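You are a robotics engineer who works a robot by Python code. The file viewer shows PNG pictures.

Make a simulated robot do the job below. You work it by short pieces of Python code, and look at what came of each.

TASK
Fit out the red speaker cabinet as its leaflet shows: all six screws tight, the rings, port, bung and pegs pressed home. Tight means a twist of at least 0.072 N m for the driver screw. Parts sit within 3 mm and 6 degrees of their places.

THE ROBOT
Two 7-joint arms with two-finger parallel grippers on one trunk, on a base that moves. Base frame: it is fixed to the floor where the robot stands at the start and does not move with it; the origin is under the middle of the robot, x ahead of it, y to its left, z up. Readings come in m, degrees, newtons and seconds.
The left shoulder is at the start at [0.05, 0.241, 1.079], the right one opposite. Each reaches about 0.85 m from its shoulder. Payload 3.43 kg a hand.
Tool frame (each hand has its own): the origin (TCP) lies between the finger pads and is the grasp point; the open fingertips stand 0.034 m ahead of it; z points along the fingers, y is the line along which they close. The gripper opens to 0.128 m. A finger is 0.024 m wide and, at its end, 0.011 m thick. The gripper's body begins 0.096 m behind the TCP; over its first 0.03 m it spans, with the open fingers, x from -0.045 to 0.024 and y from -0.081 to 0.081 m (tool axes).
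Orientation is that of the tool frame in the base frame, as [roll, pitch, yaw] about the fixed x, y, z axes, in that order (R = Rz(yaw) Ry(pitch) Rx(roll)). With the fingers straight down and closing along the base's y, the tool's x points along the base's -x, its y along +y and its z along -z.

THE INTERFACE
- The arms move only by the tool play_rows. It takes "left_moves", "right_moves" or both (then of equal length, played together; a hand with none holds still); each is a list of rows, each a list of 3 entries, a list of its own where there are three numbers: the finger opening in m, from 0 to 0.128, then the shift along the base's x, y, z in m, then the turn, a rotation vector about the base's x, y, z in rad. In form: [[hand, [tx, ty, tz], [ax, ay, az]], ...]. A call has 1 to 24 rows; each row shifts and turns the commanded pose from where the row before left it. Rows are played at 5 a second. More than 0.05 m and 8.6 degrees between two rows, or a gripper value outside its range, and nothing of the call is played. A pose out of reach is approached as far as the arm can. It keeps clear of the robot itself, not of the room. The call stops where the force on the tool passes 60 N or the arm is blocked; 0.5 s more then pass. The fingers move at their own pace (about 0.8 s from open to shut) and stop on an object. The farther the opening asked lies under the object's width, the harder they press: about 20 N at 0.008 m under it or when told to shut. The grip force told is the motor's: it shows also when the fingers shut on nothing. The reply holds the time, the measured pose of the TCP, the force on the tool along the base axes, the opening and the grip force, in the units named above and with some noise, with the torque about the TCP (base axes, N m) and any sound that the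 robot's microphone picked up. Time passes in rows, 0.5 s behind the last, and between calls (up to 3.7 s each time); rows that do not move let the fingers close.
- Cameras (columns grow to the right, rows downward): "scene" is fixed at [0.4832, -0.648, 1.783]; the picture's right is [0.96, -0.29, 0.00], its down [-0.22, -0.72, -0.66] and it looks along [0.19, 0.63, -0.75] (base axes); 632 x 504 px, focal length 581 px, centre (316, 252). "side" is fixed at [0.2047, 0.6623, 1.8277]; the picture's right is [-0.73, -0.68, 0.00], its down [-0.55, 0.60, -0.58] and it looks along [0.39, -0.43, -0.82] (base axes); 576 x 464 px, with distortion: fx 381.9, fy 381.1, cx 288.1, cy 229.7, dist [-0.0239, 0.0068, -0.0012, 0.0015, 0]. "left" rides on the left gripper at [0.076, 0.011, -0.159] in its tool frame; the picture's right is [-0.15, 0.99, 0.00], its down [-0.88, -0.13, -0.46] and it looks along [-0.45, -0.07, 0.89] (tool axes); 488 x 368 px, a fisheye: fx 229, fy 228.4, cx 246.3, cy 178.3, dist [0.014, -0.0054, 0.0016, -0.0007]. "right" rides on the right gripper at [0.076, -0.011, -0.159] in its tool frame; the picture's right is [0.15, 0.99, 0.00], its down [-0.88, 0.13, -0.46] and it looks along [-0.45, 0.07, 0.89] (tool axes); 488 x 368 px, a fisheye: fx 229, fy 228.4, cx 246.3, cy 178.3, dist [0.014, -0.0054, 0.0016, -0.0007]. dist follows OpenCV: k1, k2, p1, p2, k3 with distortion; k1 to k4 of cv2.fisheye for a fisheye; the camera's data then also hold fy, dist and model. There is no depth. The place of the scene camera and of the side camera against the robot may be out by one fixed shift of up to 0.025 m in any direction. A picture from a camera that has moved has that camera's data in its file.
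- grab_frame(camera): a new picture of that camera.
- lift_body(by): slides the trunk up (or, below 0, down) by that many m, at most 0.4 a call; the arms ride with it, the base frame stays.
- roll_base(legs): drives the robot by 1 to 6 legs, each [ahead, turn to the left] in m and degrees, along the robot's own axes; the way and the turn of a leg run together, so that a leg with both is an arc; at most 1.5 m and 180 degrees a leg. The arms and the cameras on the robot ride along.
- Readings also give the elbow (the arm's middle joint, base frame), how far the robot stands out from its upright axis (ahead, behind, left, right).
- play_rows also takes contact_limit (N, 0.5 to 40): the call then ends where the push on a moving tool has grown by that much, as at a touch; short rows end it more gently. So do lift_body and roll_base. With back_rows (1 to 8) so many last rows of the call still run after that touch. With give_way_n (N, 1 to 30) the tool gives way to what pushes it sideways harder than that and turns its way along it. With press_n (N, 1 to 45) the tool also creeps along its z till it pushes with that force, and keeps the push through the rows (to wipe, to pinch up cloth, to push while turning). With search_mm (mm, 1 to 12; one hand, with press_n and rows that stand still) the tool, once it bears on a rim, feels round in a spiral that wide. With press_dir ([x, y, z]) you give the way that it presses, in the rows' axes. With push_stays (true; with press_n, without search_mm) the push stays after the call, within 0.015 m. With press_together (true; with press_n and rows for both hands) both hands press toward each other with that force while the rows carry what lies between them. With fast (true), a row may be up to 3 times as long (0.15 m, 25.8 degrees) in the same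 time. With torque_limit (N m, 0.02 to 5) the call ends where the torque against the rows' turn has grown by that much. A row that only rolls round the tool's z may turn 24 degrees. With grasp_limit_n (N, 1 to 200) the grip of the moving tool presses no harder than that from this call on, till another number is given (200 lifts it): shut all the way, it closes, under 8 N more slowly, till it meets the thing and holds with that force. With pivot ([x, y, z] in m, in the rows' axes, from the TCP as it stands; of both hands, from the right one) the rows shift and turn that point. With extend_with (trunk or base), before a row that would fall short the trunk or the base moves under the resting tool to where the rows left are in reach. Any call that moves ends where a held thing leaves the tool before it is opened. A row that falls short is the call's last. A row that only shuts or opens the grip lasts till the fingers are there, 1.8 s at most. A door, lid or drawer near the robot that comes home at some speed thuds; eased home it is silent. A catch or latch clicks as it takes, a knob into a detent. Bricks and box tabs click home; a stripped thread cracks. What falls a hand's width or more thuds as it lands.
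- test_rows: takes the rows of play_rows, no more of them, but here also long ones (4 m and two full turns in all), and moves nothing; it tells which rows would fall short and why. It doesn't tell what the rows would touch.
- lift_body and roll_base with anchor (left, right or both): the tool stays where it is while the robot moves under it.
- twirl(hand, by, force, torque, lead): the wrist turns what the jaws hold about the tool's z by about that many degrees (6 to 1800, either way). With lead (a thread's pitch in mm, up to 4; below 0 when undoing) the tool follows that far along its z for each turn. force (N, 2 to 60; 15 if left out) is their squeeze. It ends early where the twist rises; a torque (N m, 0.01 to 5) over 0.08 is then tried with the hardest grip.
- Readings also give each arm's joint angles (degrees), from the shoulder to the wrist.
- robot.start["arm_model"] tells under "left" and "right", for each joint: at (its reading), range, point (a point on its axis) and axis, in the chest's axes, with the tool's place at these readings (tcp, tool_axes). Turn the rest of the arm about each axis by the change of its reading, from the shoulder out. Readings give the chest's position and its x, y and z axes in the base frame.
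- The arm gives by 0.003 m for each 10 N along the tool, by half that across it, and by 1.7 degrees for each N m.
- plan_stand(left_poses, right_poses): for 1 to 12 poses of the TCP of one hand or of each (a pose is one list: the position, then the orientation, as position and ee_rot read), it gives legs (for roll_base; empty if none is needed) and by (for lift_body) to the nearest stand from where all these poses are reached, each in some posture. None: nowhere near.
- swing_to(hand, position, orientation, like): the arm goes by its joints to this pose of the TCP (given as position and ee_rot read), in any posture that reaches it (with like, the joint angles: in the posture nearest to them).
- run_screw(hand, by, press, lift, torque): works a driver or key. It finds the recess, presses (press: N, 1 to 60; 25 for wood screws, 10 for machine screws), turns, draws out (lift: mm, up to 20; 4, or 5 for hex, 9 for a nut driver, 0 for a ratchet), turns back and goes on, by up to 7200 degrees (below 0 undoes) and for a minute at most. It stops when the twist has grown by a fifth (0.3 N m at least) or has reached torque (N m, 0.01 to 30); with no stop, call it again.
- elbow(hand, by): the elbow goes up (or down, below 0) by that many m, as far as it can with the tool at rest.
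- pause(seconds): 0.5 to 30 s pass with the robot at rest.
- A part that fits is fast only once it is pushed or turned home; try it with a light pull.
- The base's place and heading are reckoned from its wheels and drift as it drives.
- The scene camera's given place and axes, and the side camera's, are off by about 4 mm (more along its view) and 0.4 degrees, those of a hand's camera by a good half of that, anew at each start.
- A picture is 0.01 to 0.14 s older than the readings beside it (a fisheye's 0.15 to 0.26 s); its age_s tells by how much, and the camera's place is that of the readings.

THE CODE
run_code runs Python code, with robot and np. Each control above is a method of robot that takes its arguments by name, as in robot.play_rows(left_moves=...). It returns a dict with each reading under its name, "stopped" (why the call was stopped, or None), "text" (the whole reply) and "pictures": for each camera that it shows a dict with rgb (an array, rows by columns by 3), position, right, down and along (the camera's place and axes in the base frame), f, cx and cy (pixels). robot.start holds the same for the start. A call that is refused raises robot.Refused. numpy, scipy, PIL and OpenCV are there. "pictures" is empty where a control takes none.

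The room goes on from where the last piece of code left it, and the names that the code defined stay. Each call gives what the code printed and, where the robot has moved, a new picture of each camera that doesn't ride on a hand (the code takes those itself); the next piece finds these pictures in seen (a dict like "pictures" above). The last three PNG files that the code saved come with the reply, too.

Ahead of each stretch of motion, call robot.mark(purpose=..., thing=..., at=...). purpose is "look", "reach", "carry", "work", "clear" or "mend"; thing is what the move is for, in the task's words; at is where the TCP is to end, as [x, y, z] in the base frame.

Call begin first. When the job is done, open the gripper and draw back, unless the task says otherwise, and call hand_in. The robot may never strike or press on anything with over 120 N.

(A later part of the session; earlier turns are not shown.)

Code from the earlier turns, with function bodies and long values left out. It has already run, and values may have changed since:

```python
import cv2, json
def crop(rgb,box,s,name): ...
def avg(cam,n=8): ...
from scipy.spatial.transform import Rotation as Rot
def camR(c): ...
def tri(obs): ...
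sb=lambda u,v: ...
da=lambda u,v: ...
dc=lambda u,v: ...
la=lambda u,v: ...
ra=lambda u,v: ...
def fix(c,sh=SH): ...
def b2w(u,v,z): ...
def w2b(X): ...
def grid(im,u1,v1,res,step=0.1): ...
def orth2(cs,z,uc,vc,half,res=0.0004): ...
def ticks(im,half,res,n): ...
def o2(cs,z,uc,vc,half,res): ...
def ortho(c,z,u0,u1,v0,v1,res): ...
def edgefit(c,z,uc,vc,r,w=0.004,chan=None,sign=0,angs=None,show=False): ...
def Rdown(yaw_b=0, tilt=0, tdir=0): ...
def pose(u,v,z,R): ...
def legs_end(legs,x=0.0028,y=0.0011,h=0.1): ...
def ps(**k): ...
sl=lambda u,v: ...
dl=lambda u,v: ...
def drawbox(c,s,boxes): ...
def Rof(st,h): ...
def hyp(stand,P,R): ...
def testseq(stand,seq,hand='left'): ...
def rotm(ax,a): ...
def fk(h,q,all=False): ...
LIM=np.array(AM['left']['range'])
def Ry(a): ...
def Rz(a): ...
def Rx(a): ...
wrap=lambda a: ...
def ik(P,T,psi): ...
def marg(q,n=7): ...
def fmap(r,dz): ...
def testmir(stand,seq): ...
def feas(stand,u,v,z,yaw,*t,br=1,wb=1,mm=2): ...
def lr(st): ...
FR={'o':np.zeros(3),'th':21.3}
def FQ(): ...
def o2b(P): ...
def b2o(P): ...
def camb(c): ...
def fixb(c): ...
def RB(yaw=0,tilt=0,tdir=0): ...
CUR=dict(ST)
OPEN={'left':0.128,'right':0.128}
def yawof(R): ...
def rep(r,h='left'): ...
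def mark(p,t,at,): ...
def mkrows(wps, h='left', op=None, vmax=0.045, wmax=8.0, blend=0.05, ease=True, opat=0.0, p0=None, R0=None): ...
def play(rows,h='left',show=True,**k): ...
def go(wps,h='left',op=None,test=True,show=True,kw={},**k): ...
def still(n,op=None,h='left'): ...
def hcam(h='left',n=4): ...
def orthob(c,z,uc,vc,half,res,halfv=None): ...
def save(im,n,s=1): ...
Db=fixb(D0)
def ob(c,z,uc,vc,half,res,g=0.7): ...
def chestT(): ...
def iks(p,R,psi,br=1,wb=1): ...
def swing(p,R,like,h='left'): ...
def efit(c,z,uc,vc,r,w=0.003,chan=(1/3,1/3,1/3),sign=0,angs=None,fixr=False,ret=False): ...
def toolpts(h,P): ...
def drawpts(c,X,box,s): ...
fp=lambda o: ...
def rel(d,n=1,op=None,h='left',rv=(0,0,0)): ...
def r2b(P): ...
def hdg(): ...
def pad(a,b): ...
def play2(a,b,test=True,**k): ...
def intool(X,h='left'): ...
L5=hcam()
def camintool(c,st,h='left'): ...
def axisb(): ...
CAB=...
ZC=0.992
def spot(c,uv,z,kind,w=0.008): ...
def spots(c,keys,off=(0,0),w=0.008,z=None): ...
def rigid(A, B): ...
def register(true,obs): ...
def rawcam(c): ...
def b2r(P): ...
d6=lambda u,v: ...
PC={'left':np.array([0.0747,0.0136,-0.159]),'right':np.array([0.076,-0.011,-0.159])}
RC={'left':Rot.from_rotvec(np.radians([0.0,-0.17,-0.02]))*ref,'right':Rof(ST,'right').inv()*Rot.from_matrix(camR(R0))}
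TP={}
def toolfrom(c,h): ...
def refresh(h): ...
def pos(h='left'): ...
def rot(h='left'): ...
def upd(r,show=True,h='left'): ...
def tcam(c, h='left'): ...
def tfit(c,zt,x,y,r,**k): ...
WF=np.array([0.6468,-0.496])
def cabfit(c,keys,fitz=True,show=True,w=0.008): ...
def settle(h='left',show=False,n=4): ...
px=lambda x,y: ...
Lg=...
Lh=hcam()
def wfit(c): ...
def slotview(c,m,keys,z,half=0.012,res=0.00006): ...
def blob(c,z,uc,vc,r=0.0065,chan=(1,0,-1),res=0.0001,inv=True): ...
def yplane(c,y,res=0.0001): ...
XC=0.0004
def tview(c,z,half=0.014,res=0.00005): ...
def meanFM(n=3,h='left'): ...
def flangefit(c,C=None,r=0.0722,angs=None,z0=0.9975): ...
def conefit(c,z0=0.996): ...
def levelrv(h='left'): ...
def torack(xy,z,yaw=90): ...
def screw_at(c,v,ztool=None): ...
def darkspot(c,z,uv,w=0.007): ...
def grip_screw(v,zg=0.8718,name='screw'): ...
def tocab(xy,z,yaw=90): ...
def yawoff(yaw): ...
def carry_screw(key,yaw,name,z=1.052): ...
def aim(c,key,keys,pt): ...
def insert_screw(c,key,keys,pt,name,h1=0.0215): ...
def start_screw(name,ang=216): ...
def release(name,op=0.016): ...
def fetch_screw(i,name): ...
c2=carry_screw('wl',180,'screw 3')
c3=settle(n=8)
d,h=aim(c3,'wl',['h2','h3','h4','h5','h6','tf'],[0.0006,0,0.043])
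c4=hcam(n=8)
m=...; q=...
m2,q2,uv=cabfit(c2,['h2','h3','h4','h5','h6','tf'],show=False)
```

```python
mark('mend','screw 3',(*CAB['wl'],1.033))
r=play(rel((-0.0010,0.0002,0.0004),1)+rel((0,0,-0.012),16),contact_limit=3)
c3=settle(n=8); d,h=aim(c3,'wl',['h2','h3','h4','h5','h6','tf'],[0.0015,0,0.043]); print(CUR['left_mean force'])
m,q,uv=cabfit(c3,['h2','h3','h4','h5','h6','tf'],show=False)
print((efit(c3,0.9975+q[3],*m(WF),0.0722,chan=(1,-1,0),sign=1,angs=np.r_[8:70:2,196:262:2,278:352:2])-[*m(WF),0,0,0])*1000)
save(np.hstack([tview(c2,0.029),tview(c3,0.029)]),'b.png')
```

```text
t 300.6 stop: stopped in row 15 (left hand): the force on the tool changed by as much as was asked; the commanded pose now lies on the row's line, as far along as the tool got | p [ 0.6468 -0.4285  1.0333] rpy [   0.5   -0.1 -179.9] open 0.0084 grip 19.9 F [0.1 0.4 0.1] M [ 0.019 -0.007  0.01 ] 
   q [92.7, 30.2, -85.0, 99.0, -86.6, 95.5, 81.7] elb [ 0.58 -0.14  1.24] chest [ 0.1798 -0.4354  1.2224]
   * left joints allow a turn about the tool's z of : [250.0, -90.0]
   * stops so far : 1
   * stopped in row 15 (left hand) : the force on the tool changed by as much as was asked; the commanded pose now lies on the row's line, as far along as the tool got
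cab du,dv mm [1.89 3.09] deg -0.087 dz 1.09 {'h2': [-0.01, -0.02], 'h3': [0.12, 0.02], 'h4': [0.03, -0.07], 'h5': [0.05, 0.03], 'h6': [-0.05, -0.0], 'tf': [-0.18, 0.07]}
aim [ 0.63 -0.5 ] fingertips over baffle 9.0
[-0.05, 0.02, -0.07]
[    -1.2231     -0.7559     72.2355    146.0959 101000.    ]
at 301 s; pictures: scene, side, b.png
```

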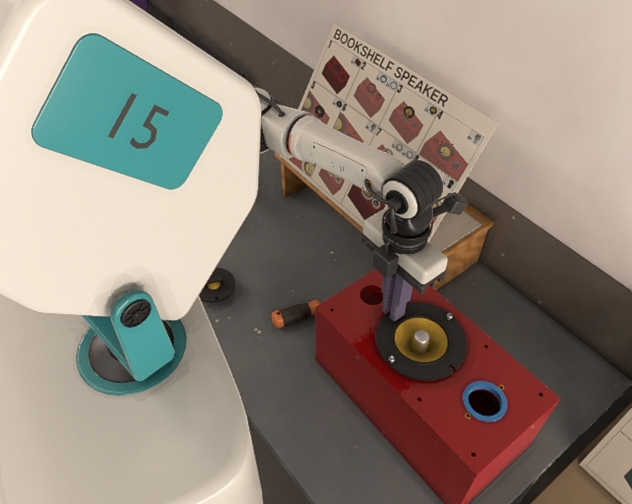

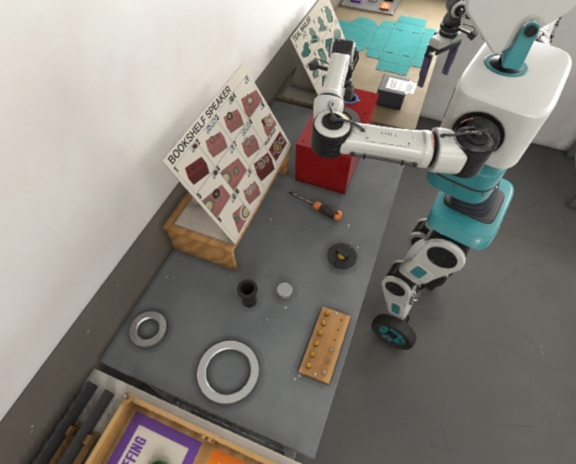

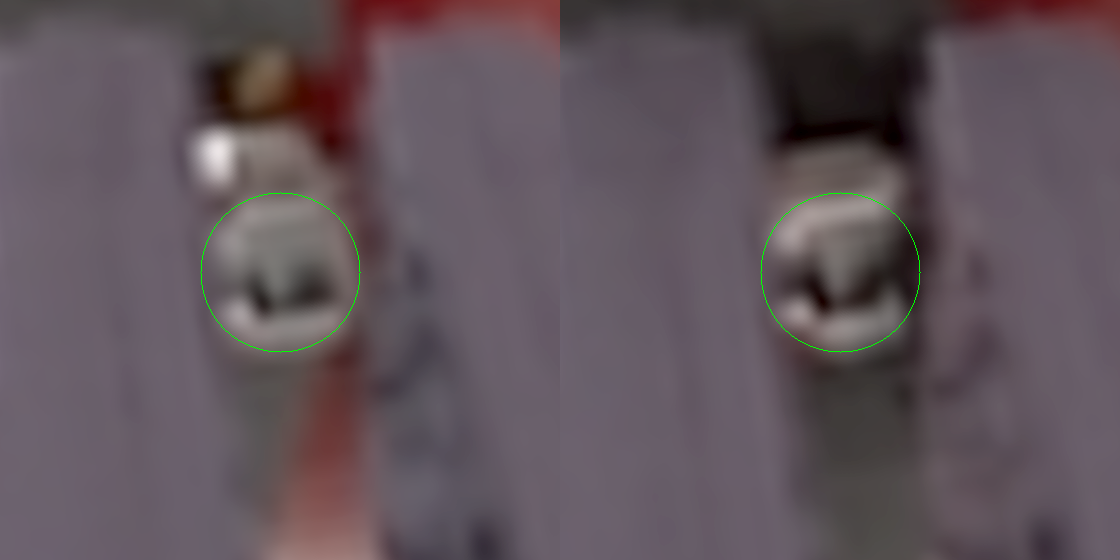

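```python
def start_screw(name,ang=216,x=XC):
    mark('work',name,pos()); n=int(np.ceil(ang/23.5))
    pv=FQ().apply(rot().apply([x-XC,0,0]))
    r=play(still(1)+rel((0,0,0),n,rv=(0,0,-ang)),press_n=4,pivot=[float(v) for v in pv])
    z0=o2b(CUR['left_position'])[2]
    r=play(rel((0,0,0.005),7),contact_limit=7)
    print('rise',round((o2b(CUR['left_position'])[2]-z0)*1000,1),'mm'); return r
r=play(rel((0.0004,-0.0003,0),1),show=False)
r=start_screw('screw 3',225,0.0014); meanFM(1)
c4=hcam(n=8); save(np.hstack([tview(c3,0.029),tview(c4,0.029)]),'b.png')
```

```text
t 304.4 stop: None | p [ 0.6471 -0.4331  1.0324] rpy [  0.6  -0.3 -44.7] open 0.0084 grip 20.3 F [1.1 0.5 3.7] M [ 0.013 -0.048  0.03 ] 
   q [89.6, 29.2, -81.3, 98.4, -89.7, 98.5, -142.9] elb [ 0.58 -0.14  1.22] chest [ 0.1798 -0.4354  1.2224]
   * left joints allow a turn about the tool's z of : [20.0, -310.0]
   * stops so far : 1
t 305.9 stop: None | p [ 0.6464 -0.4318  1.0318] rpy [  0.5   0.2 -44.7] open 0.0084 grip 20.1 F [ 3.6 -0.7 -6.8] M [-0.07  -0.123 -0.01 ] 
   q [89.7, 29.0, -81.3, 98.1, -89.5, 98.9, -142.9] elb [ 0.58 -0.14  1.22] chest [ 0.1801 -0.4377  1.2209]
   * left joints allow a turn about the tool's z of : [20.0, -310.0]
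   * stops so far : 1
rise 0.1 mm
F [ 3.41 -1.28 -5.66] M [-0.012 -0.113 -0.01 ] Mz [-0.01]
at 306 s; pictures: scene, side, b.png
```

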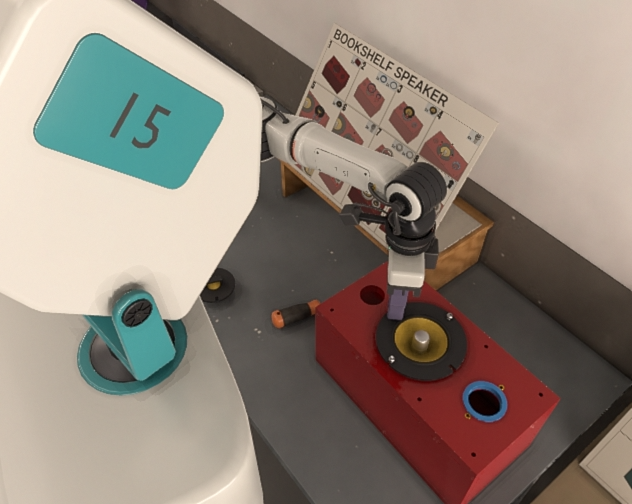

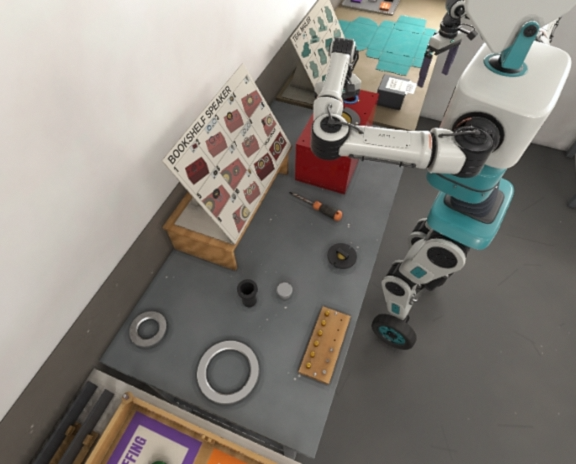

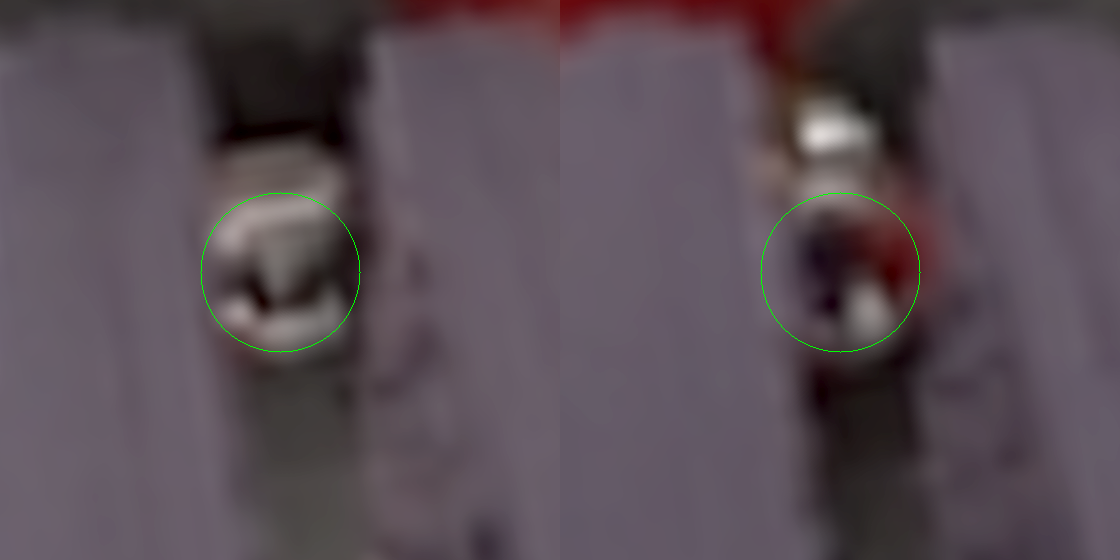

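```python
ECAM={'left':np.array([-0.0015,0.00185,0]),'right':np.zeros(3)}
def camb0(c):
    d=dict(c); d['position']=o2b(c['position'])
    for k in('right','down','along'): d[k]=FQ().inv().apply(np.array(c[k]))
    return d
def camb(c,h='left'):
    d=camb0(c); R=Rot.from_matrix(camR(d))*RC[h].inv(); d['position']=d['position']+R.apply(ECAM[h]); return d
def hcam(h='left',n=4): return camb(avg(h,n),h)
def pos(h='left'): return toolfrom(camb(TP[h],h),h)[0]
def rot(h='left'): return toolfrom(camb(TP[h],h),h)[1]
FR['o']=b2o([0.0012,0.0013,0]); print(pos(),o2b(CUR['left_position']))
SU=0.4325; SCV=[0.1072+0.03*i for i in range(6)]
def screw_at(c,v): return blob(c,0.8436,SU,v)
def grip_screw(v,zg=0.8718,name='screw'):
    c=hcam(n=8); s=screw_at(c,v); d=np.array([s[0],s[1]+XC,zg])-pos()
    mark('reach',name,(s[0],s[1],zg))
    r=play(rel((d[0],d[1],d[2]*.6),2)+rel((0,0,d[2]*.4),2),show=False,contact_limit=3)
    c=settle(n=8); s=screw_at(c,v); t=intool([s[0],s[1],0.8436]); print('at',pos(),'screw',s,'in tool',t,'stop',r['stopped'])
    d=rot().apply([t[0]-XC,t[1],0]); d[2]=0
    rows=rel(d*0.8,1) if np.hypot(*d[:2])>0.0007 else []
    r=play(rows+still(2,op=0.0),grasp_limit_n=200)
    return c
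def fetch_screw(i,name,zg=0.872):
    mark('reach',name,(SU,SCV[i],0.884))
    r=go(torack((SU,SCV[i]+XC),0.884),op=0.02,blend=0.06)
    if r is None or r['stopped']: raise Exception('path')
    settle(); c0=grip_screw(SCV[i],zg=zg,name=name)
    if not 0.0074<CUR['left_opening']<0.009: raise Exception('grip')
    return c0,hcam(n=8)
def carry_screw(key,yaw,name,z=1.05,off=(0,0)):
    xy=np.array(CAB[key])+off
    mark('carry',name,(*xy,z))
    r=play(rel((0,0,0.02),4),show=False,contact_limit=5)
    if r['stopped']: rep(r); return
    r=go(tocab(xy,z,yaw),blend=0.06)
    return settle(n=8)
release('screw 3')
c0,c1=fetch_screw(3,'screw 4')
c2=carry_screw('wr',180,'screw 4',off=(-0.001,0)); save(c2['rgb'],'a.png',3); save(np.hstack([tview(c0,0.029),tview(c1,0.029),tview(c2,0.029)]),'b.png')
```

```text
[ 0.6476 -0.4328  1.0317] [ 0.6477 -0.433   1.0317]
t 313.2 stop: None | p [0.433  0.1969 0.8843] rpy [-0.2  0.4 89.9] open 0.0199 grip 0.0 F [-0.4 -0.  -1. ] M [-0.026 -0.011  0.01 ] 
   q [86.8, 125.7, -108.3, 92.7, -88.6, 69.0, -111.0] elb [0.18 0.08 1.23] chest [ 0.1783 -0.4376  1.224 ]
   * left joints allow a turn about the tool's z of : [60.0, -280.0]
   * stops so far : 1
at [0.4334 0.1989 0.8725] screw [0.4331 0.1987 0.0046] in tool [0.0001 0.0003 0.0289] stop None
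t 316.4 stop: None | p [0.4333 0.1989 0.8725] rpy [-0.1  0.3 90. ] open 0.0084 grip 19.7 F [0.3 0.8 0.9] M [-0.015  0.017  0.   ] 
   q [87.2, 124.8, -110.6, 91.6, -88.5, 67.0, -111.2] elb [0.18 0.08 1.22] chest [ 0.1783 -0.4376  1.224 ]
   * left_mean force : [0.05, 0.07, -0.06]
   * right_mean force : [-0.03, 0.05, -0.03]
   * left joints allow a turn about the tool's z of : [60.0, -280.0]
   * stops so far : 1
t 322.5 stop: None | p [ 0.6464 -0.5583  1.0513] rpy [   0.4   -0.3 -179.9] open 0.0084 grip 20.0 F [-1.2  0.9 -0.2] M [-0.006  0.013  0.05 ] 
   q [96.1, 6.5, -86.6, 75.3, -84.8, 95.2, 82.0] elb [ 0.58 -0.27  1.26] chest [ 0.1786 -0.4367  1.2213]
   * left joints allow a turn about the tool's z of : [250.0, -90.0]
   * stops so far : 1
at 323 s; pictures: scene, side, a.png, b.png
```

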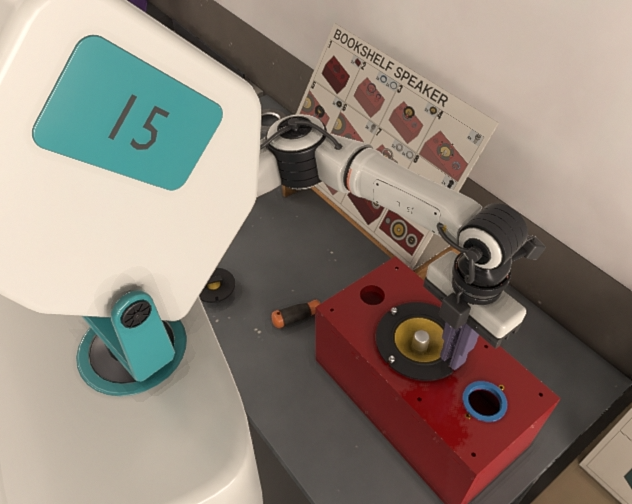

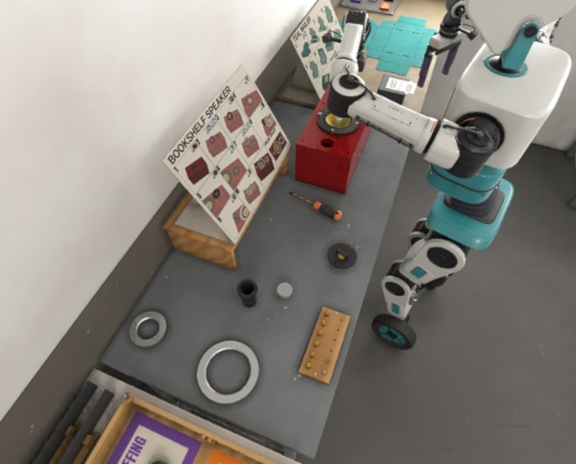

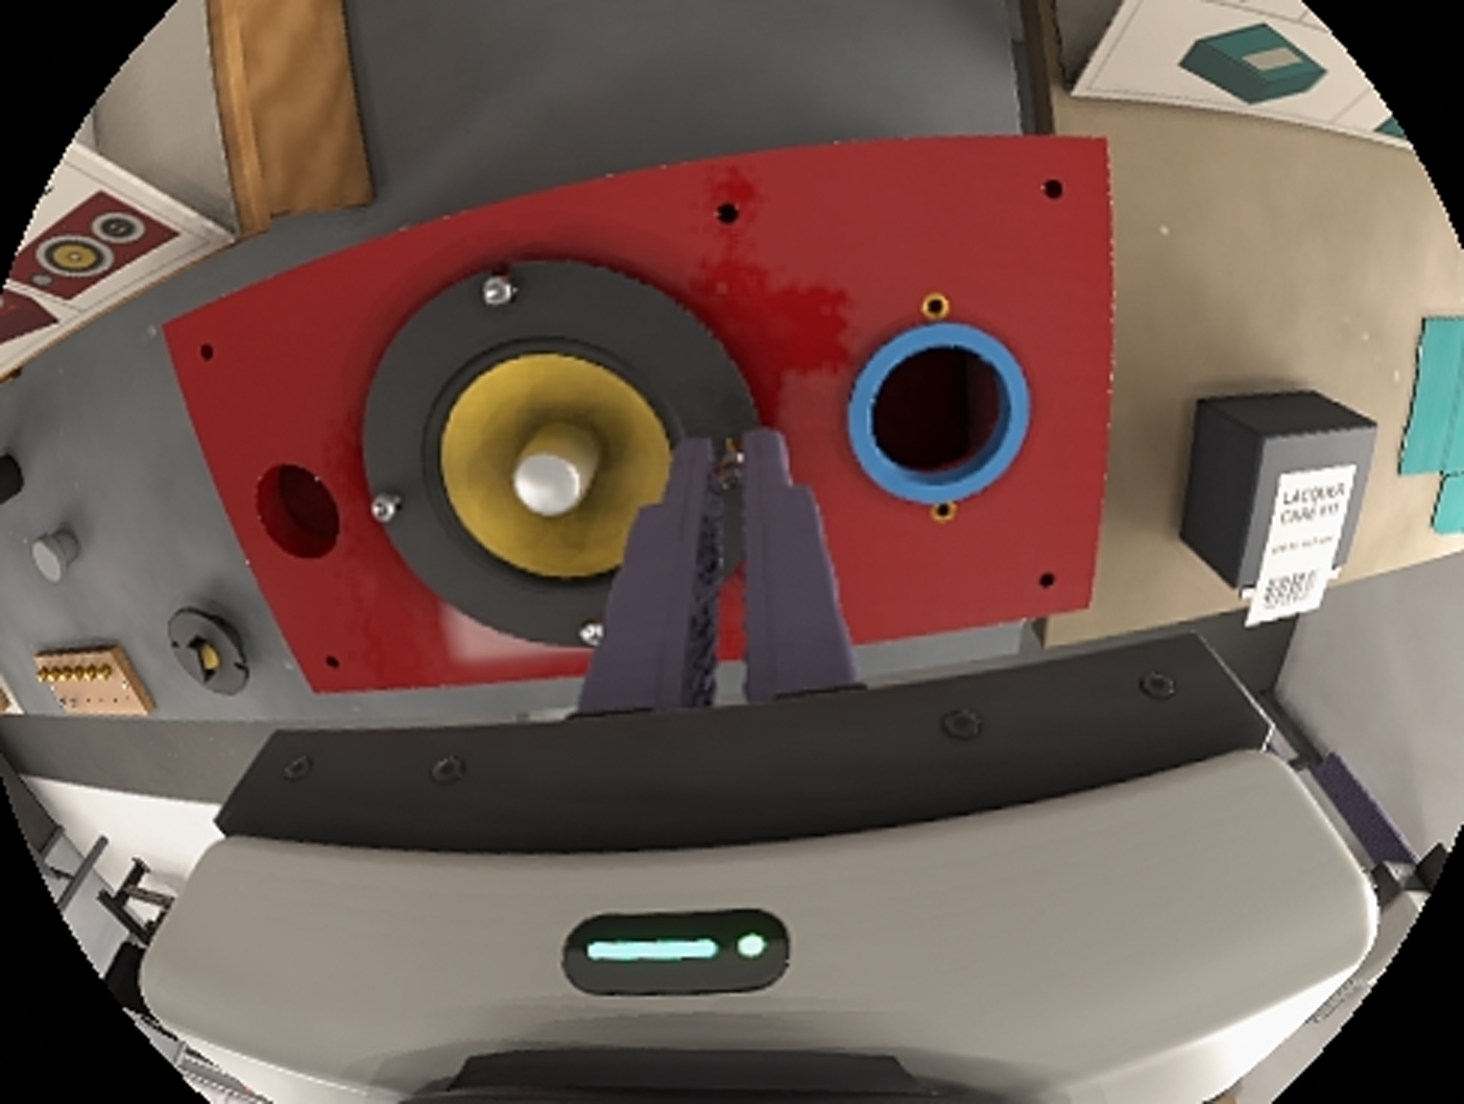

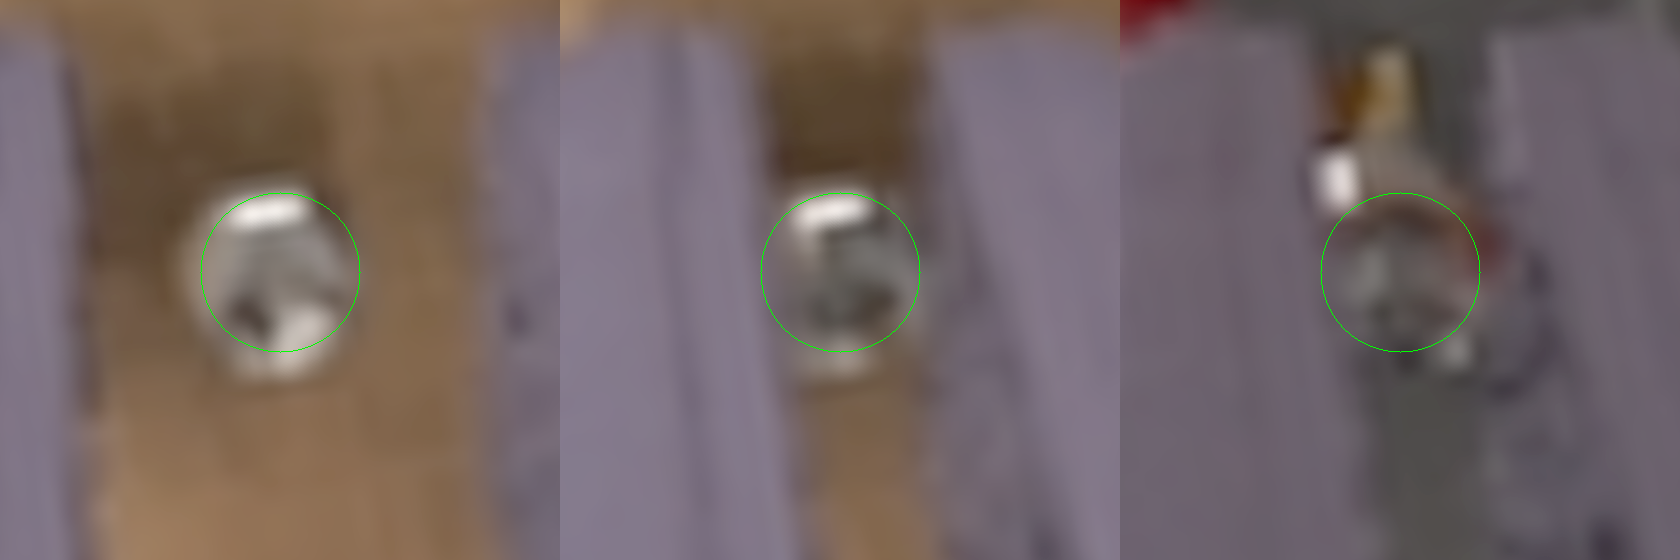

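```python
K=['h1','h2','h4','h5','h6','tf']
m,q,uv=cabfit(c2,K,show=False); print((efit(c2,0.9975+q[3],*m(WF),0.0722,chan=(1,-1,0),sign=1,angs=np.r_[8:82:2,98:160:2,290:352:2])-[*m(WF),0,0,0])*1000)
CAB['wr_aim']=(CAB['wr'][0]-0.0007,CAB['wr'][1]-0.0003)
c3,d,h=insert_screw(c2,'wr_aim',K,[0.0004,0,0.043],'screw 4',h1=0.0205)
if np.hypot(*d)<0.0012 and h<0.0112:
    r=start_screw('screw 4',225,0.0004); meanFM(1)
c4=hcam(n=8); save(np.hstack([tview(c2,0.029),tview(c3,0.029),tview(c4,0.029)]),'b.png')
```

```text
[   -1.4119     0.1218    72.4499   144.8525 99000.    ]
cab du,dv mm [0.42 0.03] deg -0.179 dz 1.42 {'h1': [0.02, 0.13], 'h2': [0.07, -0.21], 'h4': [-0.06, -0.12], 'h5': [0.21, -0.01], 'h6': [-0.04, -0.01], 'tf': [-0.1, 0.42]}
aim [-0.14 -1.75] fingertips over baffle 26.7
cab du,dv mm [1.21 0.46] deg -0.112 dz 0.92 {'h1': [0.08, -0.05], 'h2': [0.11, -0.06], 'h4': [-0.25, -0.18], 'h5': [0.22, 0.1], 'h6': [0.03, -0.03], 'tf': [-0.08, 0.29]}
aim [ 0.41 -0.39] fingertips over baffle 20.0
t 327.9 stop: stopped in row 14 (left hand): the force on the tool changed by as much as was asked; the commanded pose now lies on the row's line, as far along as the tool got | p [ 0.646  -0.56    1.0334] rpy [   0.3   -0.2 -179.9] open 0.0084 grip 19.8 F [-0.2  0.4  0.9] M [ 0.009 -0.004  0.02 ] 
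   q [94.7, 6.5, -87.6, 75.7, -85.9, 93.7, 82.1] elb [ 0.59 -0.27  1.25] chest [ 0.1786 -0.4367  1.2212]
   * left joints allow a turn about the tool's z of : [250.0, -90.0]
   * stops so far : 1
   * stopped in row 14 (left hand) : the force on the tool changed by as much as was asked; the commanded pose now lies on the row's line, as far along as the tool got
cab du,dv mm [ 0.09 -0.92] deg -0.024 dz 0.31 {'h1': [0.07, 0.02], 'h2': [0.08, -0.15], 'h4': [-0.11, -0.08], 'h5': [0.19, 0.12], 'h6': [-0.09, -0.09], 'tf': [-0.0, 0.33]}
aim [-0.06 -0.53] fingertips over baffle 9.9
[0.08, 0.31, -0.02]
t 331.3 stop: None | p [ 0.6478 -0.5598  1.0322] rpy [  0.3  -0.4 -44.7] open 0.0084 grip 20.0 F [3.  0.9 5. ] M [-0.009 -0.05   0.04 ] 
   q [93.0, 6.3, -85.4, 75.9, -88.8, 95.3, -142.2] elb [ 0.59 -0.27  1.24] chest [ 0.1786 -0.4367  1.2213]
   * left joints allow a turn about the tool's z of : [30.0, -310.0]
   * stops so far : 1
t 332.9 stop: None | p [ 0.6456 -0.5618  1.0325] rpy [  0.3  -0.4 -44.6] open 0.0083 grip 20.3 F [ 2.8 -0.6 -4.8] M [ 0.    -0.054 -0.01 ] 
   q [93.1, 6.3, -85.4, 76.2, -88.8, 95.3, -141.9] elb [ 0.59 -0.27  1.24] chest [ 0.1783 -0.4375  1.221 ]
   * left joints allow a turn about the tool's z of : [30.0, -310.0]
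   * stops so far : 1
rise 0.0 mm
F [ 2.92 -0.55 -3.83] M [-0.034 -0.115  0.04 ] Mz [0.04]
at 333 s; pictures: scene, side, b.png
```

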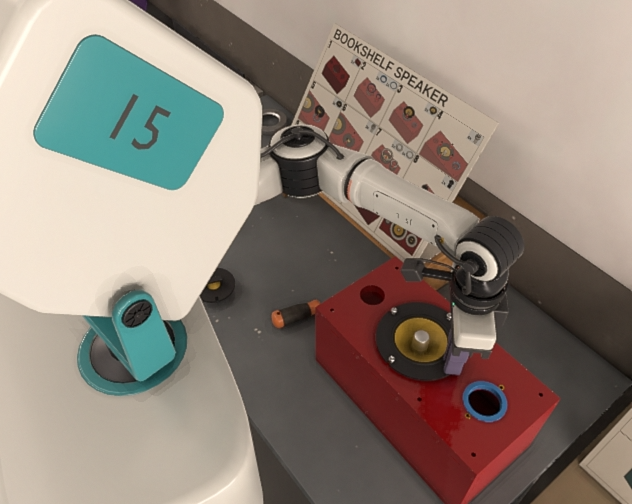

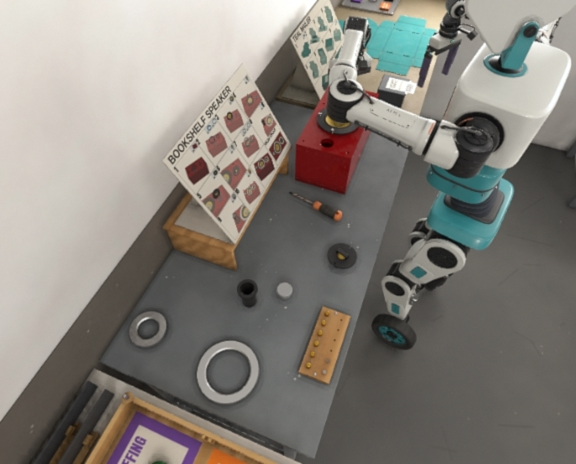

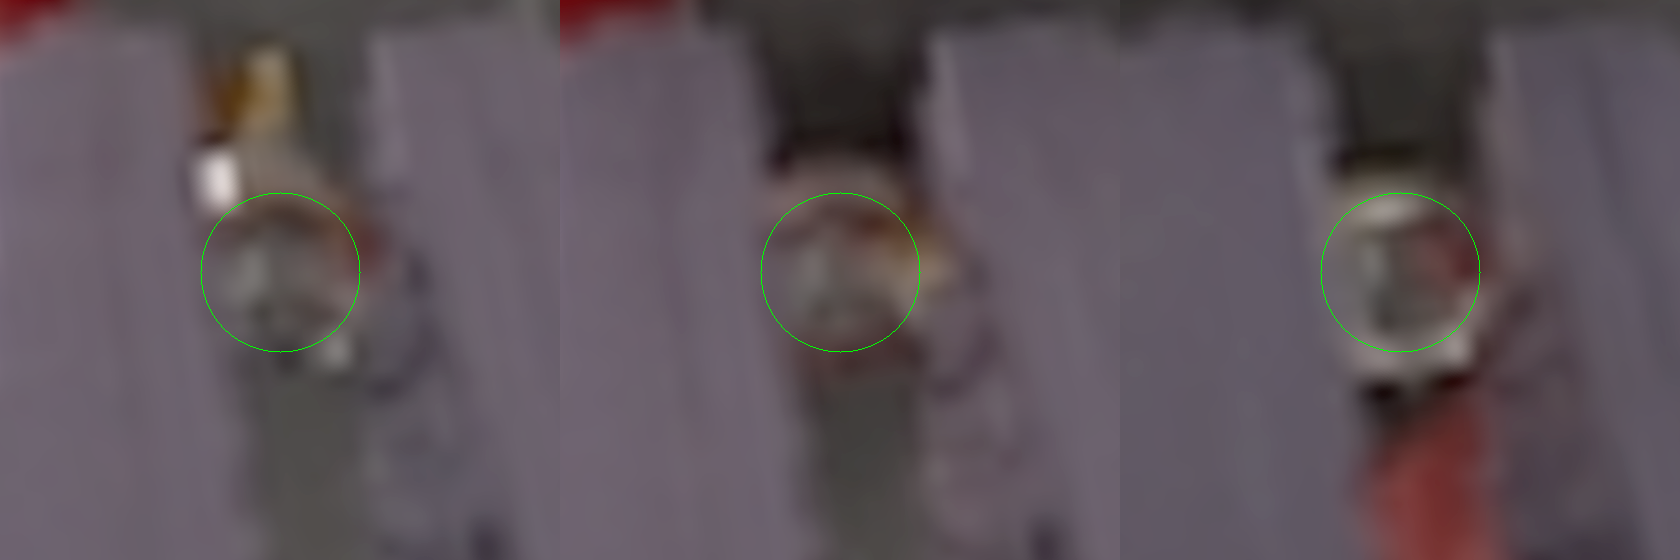

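```python
ims=[]
for c in (Lh,Lg,L5):
    im=cv2.convertScaleAbs((orthob(c,0.84,0.64,-0.255,0.12,0.0002,0.04)/255.)**.7*255); ims.append(grid(im,0.76,-0.215,0.0002,0.02))
save(np.hstack(ims),'a.png')
for nm,(a,b,dd) in {'tip':((366/3,648/3),(404/3,596/3),dc(205,928)),'hole':((277/3,240/3),(344/3,227/3),dc(543,1072))}.items():
    print(nm,tri([(Lh,np.array(a)-.5),(Lg,np.array(b)-.5),(Db,dd)]))
print(axisb(),r2b([0.05,-0.241,0]),pos('right'),yawof(rot('right')),CUR['right_joint angles'])
crop(Lh['rgb'],(70,55,140,225),7,'b.png')
```

```text
tip (array([ 0.7405, -0.2868,  0.8133]), [array([ 0.6, -0.3]), array([-0.4,  0.5]), array([0.1, 0. ])])
hole (array([ 0.5507, -0.2232,  0.8616]), [array([-0.3,  0.3]), array([ 0.3, -0.1]), array([ 0.1, -0. ])])
(array([ 0.1824, -0.4341]), np.float64(-12.756224738307212)) [ 0.1779 -0.6802  0.    ] [ 0.3878 -0.8903  1.0022] [ -0.1865   0.2979 -32.4658] [108.2, 94.1, -104.0, 129.1, -88.2, 94.4, -125.1]
at 333 s; pictures: a.png, b.png
```

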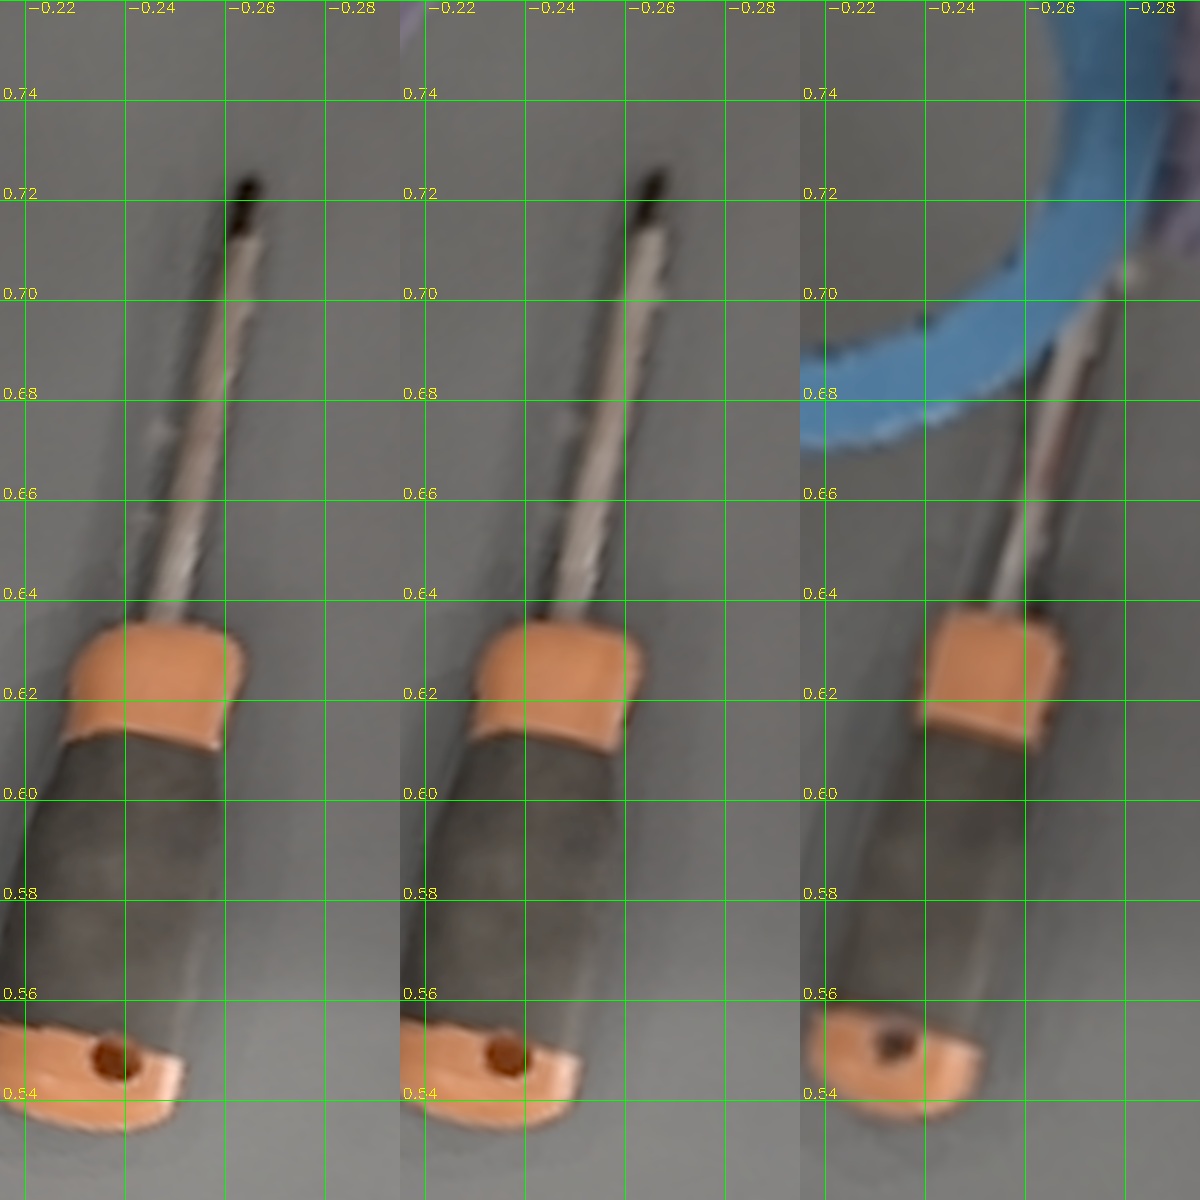

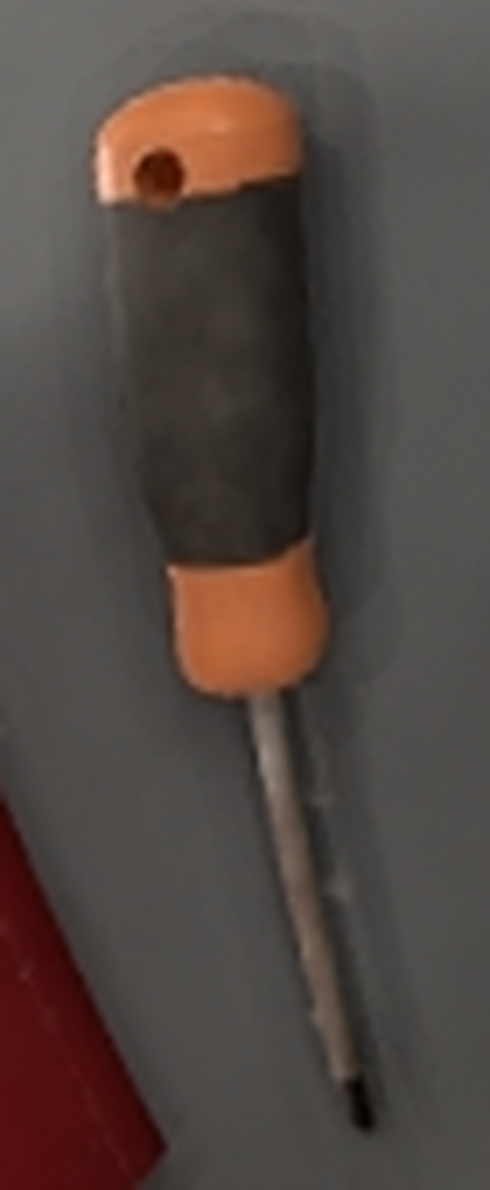

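```python
import inspect
print(pos('left'),pos('right'))
```

```text
crop (rgb, box, s, name)
avg (cam, n=8)
rect (rgb, pts, W, H, name)
camR (c)
proj (c, X)
ray (c, uv)
onz (c, uv, z)
tri (obs)
cp (box, s, u, v)
sa (u, v)
sb (u, v)
da (u, v)
dc (u, v)
la (u, v)
ra (u, v)
fix (c, sh=array([-0.004 , -0.0145, -0.006 ]))
b2w (u, v, z)
w2b (X)
ortho (c, z, u0, u1, v0, v1, res)
grid (im, u1, v1, res, step=0.1)
orth2 (cs, z, uc, vc, half, res=0.0004)
ticks (im, half, res, n)
o2 (cs, z, uc, vc, half, res)
edgefit (c, z, uc, vc, r, w=0.004, chan=None, sign=0, angs=None, show=False)
Rdown (yaw_b=0, tilt=0, tdir=0)
pose (u, v, z, R)
legs_end (legs, x=0.0028, y=0.0011, h=0.1)
ps (**k)
sl (u, v)
dl (u, v)
drawbox (c, s, boxes)
Rof (st, h)
hyp (stand, P, R)
testseq (stand, seq, hand='left')
rotm (ax, a)
fk (h, q, all=False)
Ry (a)
Rz (a)
Rx (a)
wrap (a)
ik (P, T, psi)
marg (q, n=7)
fmap (r, dz)
testmir (stand, seq)
feas (stand, u, v, z, yaw, *t, br=1, wb=1, mm=2)
lr (st)
FQ ()
o2b (P)
b2o (P)
camb (c, h='left')
fixb (c)
RB (yaw=0, tilt=0, tdir=0)
upd (r, show=True, h='left')
pos (h='left')
rot (h='left')
yawof (R)
rep (r, h='left')
mark (p, t, at)
mkrows (wps, h='left', op=None, vmax=0.045, wmax=8.0, blend=0.05, ease=True, opat=0.0, p0=None, R0=None)
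play (rows, h='left', show=True, **k)
go (wps, h='left', op=None, test=True, show=True, kw={}, **k)
still (n, op=None, h='left')
hcam (h='left', n=4)
orthob (c, z, uc, vc, half, res, halfv=None)
save (im, n, s=1)
ob (c, z, uc, vc, half, res, g=0.7)
chestT ()
iks (p, R, psi, br=1, wb=1)
swing (p, R, like, h='left')
efit (c, z, uc, vc, r, w=0.003, chan=(0.3333333333333333, 0.3333333333333333, 0.3333333333333333), sign=0, angs=None, fixr=False, ret=False)
toolpts (h, P)
drawpts (c, X, box, s)
fp (o)
rel (d, n=1, op=None, h='left', rv=(0, 0, 0))
r2b (P)
hdg ()
pad (a, b)
play2 (a, b, test=True, **k)
intool (X, h='left')
camintool (c, st, h='left')
axisb ()
spot (c, uv, z, kind, w=0.008)
spots (c, keys, off=(0, 0), w=0.008, z=None)
rigid (A, B)
register (true, obs)
rawcam (c)
px (x, y)
b2r (P)
d6 (u, v)
toolfrom (c, h)
refresh (h)
tcam (c, h='left')
tfit (c, zt, x, y, r, **k)
cabfit (c, keys, fitz=True, show=True, w=0.008)
m (p)
m6 (p)
m8 (p)
m9 (p)
settle (h='left', show=False, n=4)
wfit (c)
slotview (c, m, keys, z, half=0.012, res=6e-05)
blob (c, z, uc, vc, r=0.0065, chan=(1, 0, -1), res=0.0001, inv=True)
yplane (c, y, res=0.0001)
tview (c, z, half=0.014, res=5e-05)
tocab (xy, z, yaw=90)
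meanFM (n=3, h='left')
flangefit (c, C=None, r=0.0722, angs=None, z0=0.9975)
conefit (c, z0=0.996)
levelrv (h='left')
torack (xy, z, yaw=90)
screw_at (c, v)
darkspot (c, z, uv, w=0.007)
grip_screw (v, zg=0.8718, name='screw')
yawoff (yaw)
carry_screw (key, yaw, name, z=1.05, off=(0, 0))
aim (c, key, keys, pt)
insert_screw (c, key, keys, pt, name, h1=0.0215)
start_screw (name, ang=216, x=0.0004)
fetch_screw (i, name, zg=0.872)
m2 (p)
camb0 (c)
[ 0.6457 -0.5619  1.0325] [ 0.3878 -0.8903  1.0022]
at 333 s; pictures: none, as the robot has not moved
```

```python
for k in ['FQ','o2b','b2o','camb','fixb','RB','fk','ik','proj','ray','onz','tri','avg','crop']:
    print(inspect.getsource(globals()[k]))
print(LIM); print(FR, ECAM if 'ECAM' in globals() else None); print(PC,{k:v.as_matrix() for k,v in RC.items()}); print(CUR); print(OPEN)
S=fixb(avg('scene')); D=fixb(avg('side'))
save(S['rgb'],'s.png',2); save(D['rgb'],'d.png',2)
```

```text
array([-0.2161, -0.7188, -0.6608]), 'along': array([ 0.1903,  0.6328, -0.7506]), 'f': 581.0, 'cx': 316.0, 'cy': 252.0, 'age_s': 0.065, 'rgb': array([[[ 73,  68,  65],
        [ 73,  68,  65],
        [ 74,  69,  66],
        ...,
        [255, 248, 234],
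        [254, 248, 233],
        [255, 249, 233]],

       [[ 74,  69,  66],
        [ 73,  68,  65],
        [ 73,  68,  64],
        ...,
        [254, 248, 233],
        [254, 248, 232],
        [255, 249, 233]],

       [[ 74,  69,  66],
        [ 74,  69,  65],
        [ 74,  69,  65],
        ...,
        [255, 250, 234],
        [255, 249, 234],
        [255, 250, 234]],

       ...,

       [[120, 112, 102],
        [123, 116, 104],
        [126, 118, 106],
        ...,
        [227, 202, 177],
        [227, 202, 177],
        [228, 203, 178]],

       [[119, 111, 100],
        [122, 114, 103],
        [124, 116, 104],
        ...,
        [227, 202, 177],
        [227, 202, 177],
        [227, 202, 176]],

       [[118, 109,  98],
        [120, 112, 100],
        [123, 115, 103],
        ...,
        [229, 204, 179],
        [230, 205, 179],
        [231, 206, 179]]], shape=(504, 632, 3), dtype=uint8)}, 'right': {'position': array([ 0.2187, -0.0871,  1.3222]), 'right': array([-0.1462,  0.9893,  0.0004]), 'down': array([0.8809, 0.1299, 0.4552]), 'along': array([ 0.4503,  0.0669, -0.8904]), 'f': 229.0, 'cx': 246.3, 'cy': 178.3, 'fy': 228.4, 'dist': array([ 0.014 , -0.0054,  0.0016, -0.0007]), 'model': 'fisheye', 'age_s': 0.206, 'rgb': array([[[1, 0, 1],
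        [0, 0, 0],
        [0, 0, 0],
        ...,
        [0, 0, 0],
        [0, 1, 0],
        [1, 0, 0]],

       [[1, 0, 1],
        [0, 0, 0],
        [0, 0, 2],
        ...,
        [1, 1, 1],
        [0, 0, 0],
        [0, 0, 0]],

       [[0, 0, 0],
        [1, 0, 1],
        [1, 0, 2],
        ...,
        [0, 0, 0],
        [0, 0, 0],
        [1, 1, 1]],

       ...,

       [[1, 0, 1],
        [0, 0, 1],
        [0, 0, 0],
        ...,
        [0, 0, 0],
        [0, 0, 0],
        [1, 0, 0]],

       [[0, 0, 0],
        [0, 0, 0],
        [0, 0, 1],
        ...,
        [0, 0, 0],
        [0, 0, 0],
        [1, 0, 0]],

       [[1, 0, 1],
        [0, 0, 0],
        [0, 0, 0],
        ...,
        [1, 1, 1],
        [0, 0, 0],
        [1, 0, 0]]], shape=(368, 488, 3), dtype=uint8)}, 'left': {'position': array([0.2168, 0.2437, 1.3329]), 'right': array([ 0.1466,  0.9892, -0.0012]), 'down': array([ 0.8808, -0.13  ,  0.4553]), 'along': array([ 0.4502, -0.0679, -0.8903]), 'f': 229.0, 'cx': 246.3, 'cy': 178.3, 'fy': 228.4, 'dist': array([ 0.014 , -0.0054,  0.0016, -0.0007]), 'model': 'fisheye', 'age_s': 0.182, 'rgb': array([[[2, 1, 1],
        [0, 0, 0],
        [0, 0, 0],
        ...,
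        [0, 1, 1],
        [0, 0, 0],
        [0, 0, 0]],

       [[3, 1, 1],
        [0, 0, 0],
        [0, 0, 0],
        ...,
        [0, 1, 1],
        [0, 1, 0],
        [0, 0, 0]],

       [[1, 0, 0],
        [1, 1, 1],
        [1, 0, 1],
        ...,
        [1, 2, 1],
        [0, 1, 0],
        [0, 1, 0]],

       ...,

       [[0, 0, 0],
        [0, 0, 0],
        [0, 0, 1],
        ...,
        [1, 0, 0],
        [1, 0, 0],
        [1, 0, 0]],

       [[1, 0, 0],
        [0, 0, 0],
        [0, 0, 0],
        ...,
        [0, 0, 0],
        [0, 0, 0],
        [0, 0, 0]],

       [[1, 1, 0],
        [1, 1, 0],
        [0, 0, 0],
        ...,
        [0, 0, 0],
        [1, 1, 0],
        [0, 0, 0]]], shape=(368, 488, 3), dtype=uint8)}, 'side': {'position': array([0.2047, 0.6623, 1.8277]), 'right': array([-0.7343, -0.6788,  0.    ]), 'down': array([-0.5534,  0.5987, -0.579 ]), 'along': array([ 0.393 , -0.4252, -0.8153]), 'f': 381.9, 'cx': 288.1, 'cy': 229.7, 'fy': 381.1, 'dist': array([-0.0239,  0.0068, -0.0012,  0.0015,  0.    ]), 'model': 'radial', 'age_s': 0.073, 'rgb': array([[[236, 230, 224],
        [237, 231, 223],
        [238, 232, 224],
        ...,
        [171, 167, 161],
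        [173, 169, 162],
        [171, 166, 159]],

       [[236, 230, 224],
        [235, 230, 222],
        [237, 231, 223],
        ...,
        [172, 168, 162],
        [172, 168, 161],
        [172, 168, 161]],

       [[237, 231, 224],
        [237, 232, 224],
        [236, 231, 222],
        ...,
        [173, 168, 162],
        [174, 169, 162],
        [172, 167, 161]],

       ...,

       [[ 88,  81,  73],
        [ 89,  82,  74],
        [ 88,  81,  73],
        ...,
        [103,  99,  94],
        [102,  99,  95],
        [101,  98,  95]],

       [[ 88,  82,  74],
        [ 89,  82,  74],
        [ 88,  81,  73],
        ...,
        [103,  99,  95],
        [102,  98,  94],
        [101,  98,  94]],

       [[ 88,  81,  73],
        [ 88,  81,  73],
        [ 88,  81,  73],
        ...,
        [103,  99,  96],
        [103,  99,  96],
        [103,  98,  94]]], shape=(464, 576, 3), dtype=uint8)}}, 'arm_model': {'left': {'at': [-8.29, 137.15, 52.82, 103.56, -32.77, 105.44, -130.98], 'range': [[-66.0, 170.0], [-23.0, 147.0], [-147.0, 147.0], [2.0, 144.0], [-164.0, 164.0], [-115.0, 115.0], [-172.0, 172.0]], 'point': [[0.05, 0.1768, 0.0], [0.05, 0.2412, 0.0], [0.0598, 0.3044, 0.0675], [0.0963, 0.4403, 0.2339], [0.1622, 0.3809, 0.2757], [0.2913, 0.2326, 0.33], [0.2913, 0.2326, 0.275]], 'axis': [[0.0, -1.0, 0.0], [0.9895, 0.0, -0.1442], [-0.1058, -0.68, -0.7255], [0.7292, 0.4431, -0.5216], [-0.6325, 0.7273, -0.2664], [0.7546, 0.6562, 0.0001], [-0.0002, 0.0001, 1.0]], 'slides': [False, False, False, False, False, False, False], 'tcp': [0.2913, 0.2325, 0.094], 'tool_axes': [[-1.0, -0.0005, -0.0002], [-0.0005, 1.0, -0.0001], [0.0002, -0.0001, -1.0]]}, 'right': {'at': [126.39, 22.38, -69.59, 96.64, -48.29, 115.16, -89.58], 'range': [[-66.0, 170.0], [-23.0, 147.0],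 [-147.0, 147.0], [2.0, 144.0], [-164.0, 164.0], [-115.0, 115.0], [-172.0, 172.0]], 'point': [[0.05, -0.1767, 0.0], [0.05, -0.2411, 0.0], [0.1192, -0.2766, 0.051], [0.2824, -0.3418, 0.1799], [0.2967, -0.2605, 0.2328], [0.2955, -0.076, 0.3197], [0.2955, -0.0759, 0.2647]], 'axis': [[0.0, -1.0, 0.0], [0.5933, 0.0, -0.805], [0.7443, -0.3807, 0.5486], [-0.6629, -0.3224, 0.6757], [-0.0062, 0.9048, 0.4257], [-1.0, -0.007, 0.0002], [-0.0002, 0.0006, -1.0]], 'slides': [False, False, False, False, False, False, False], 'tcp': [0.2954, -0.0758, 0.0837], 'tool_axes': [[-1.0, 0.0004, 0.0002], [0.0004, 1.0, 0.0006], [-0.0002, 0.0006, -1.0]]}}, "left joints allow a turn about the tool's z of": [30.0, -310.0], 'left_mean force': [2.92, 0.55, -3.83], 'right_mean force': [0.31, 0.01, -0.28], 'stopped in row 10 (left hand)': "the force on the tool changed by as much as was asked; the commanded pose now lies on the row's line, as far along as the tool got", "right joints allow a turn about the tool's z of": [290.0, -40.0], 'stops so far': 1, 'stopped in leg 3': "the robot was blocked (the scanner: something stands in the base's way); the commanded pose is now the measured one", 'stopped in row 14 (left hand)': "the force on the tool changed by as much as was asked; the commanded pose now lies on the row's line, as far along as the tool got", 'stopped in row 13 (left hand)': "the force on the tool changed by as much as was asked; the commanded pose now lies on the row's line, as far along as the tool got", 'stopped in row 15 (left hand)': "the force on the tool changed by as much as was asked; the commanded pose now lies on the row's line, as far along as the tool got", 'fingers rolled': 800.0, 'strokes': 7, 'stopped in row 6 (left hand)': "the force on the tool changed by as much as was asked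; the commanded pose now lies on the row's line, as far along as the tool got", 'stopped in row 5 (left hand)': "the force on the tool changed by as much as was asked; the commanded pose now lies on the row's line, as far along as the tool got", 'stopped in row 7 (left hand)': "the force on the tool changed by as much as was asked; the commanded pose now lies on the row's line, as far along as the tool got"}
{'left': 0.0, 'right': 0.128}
at 333 s; pictures: s.png, d.png
```

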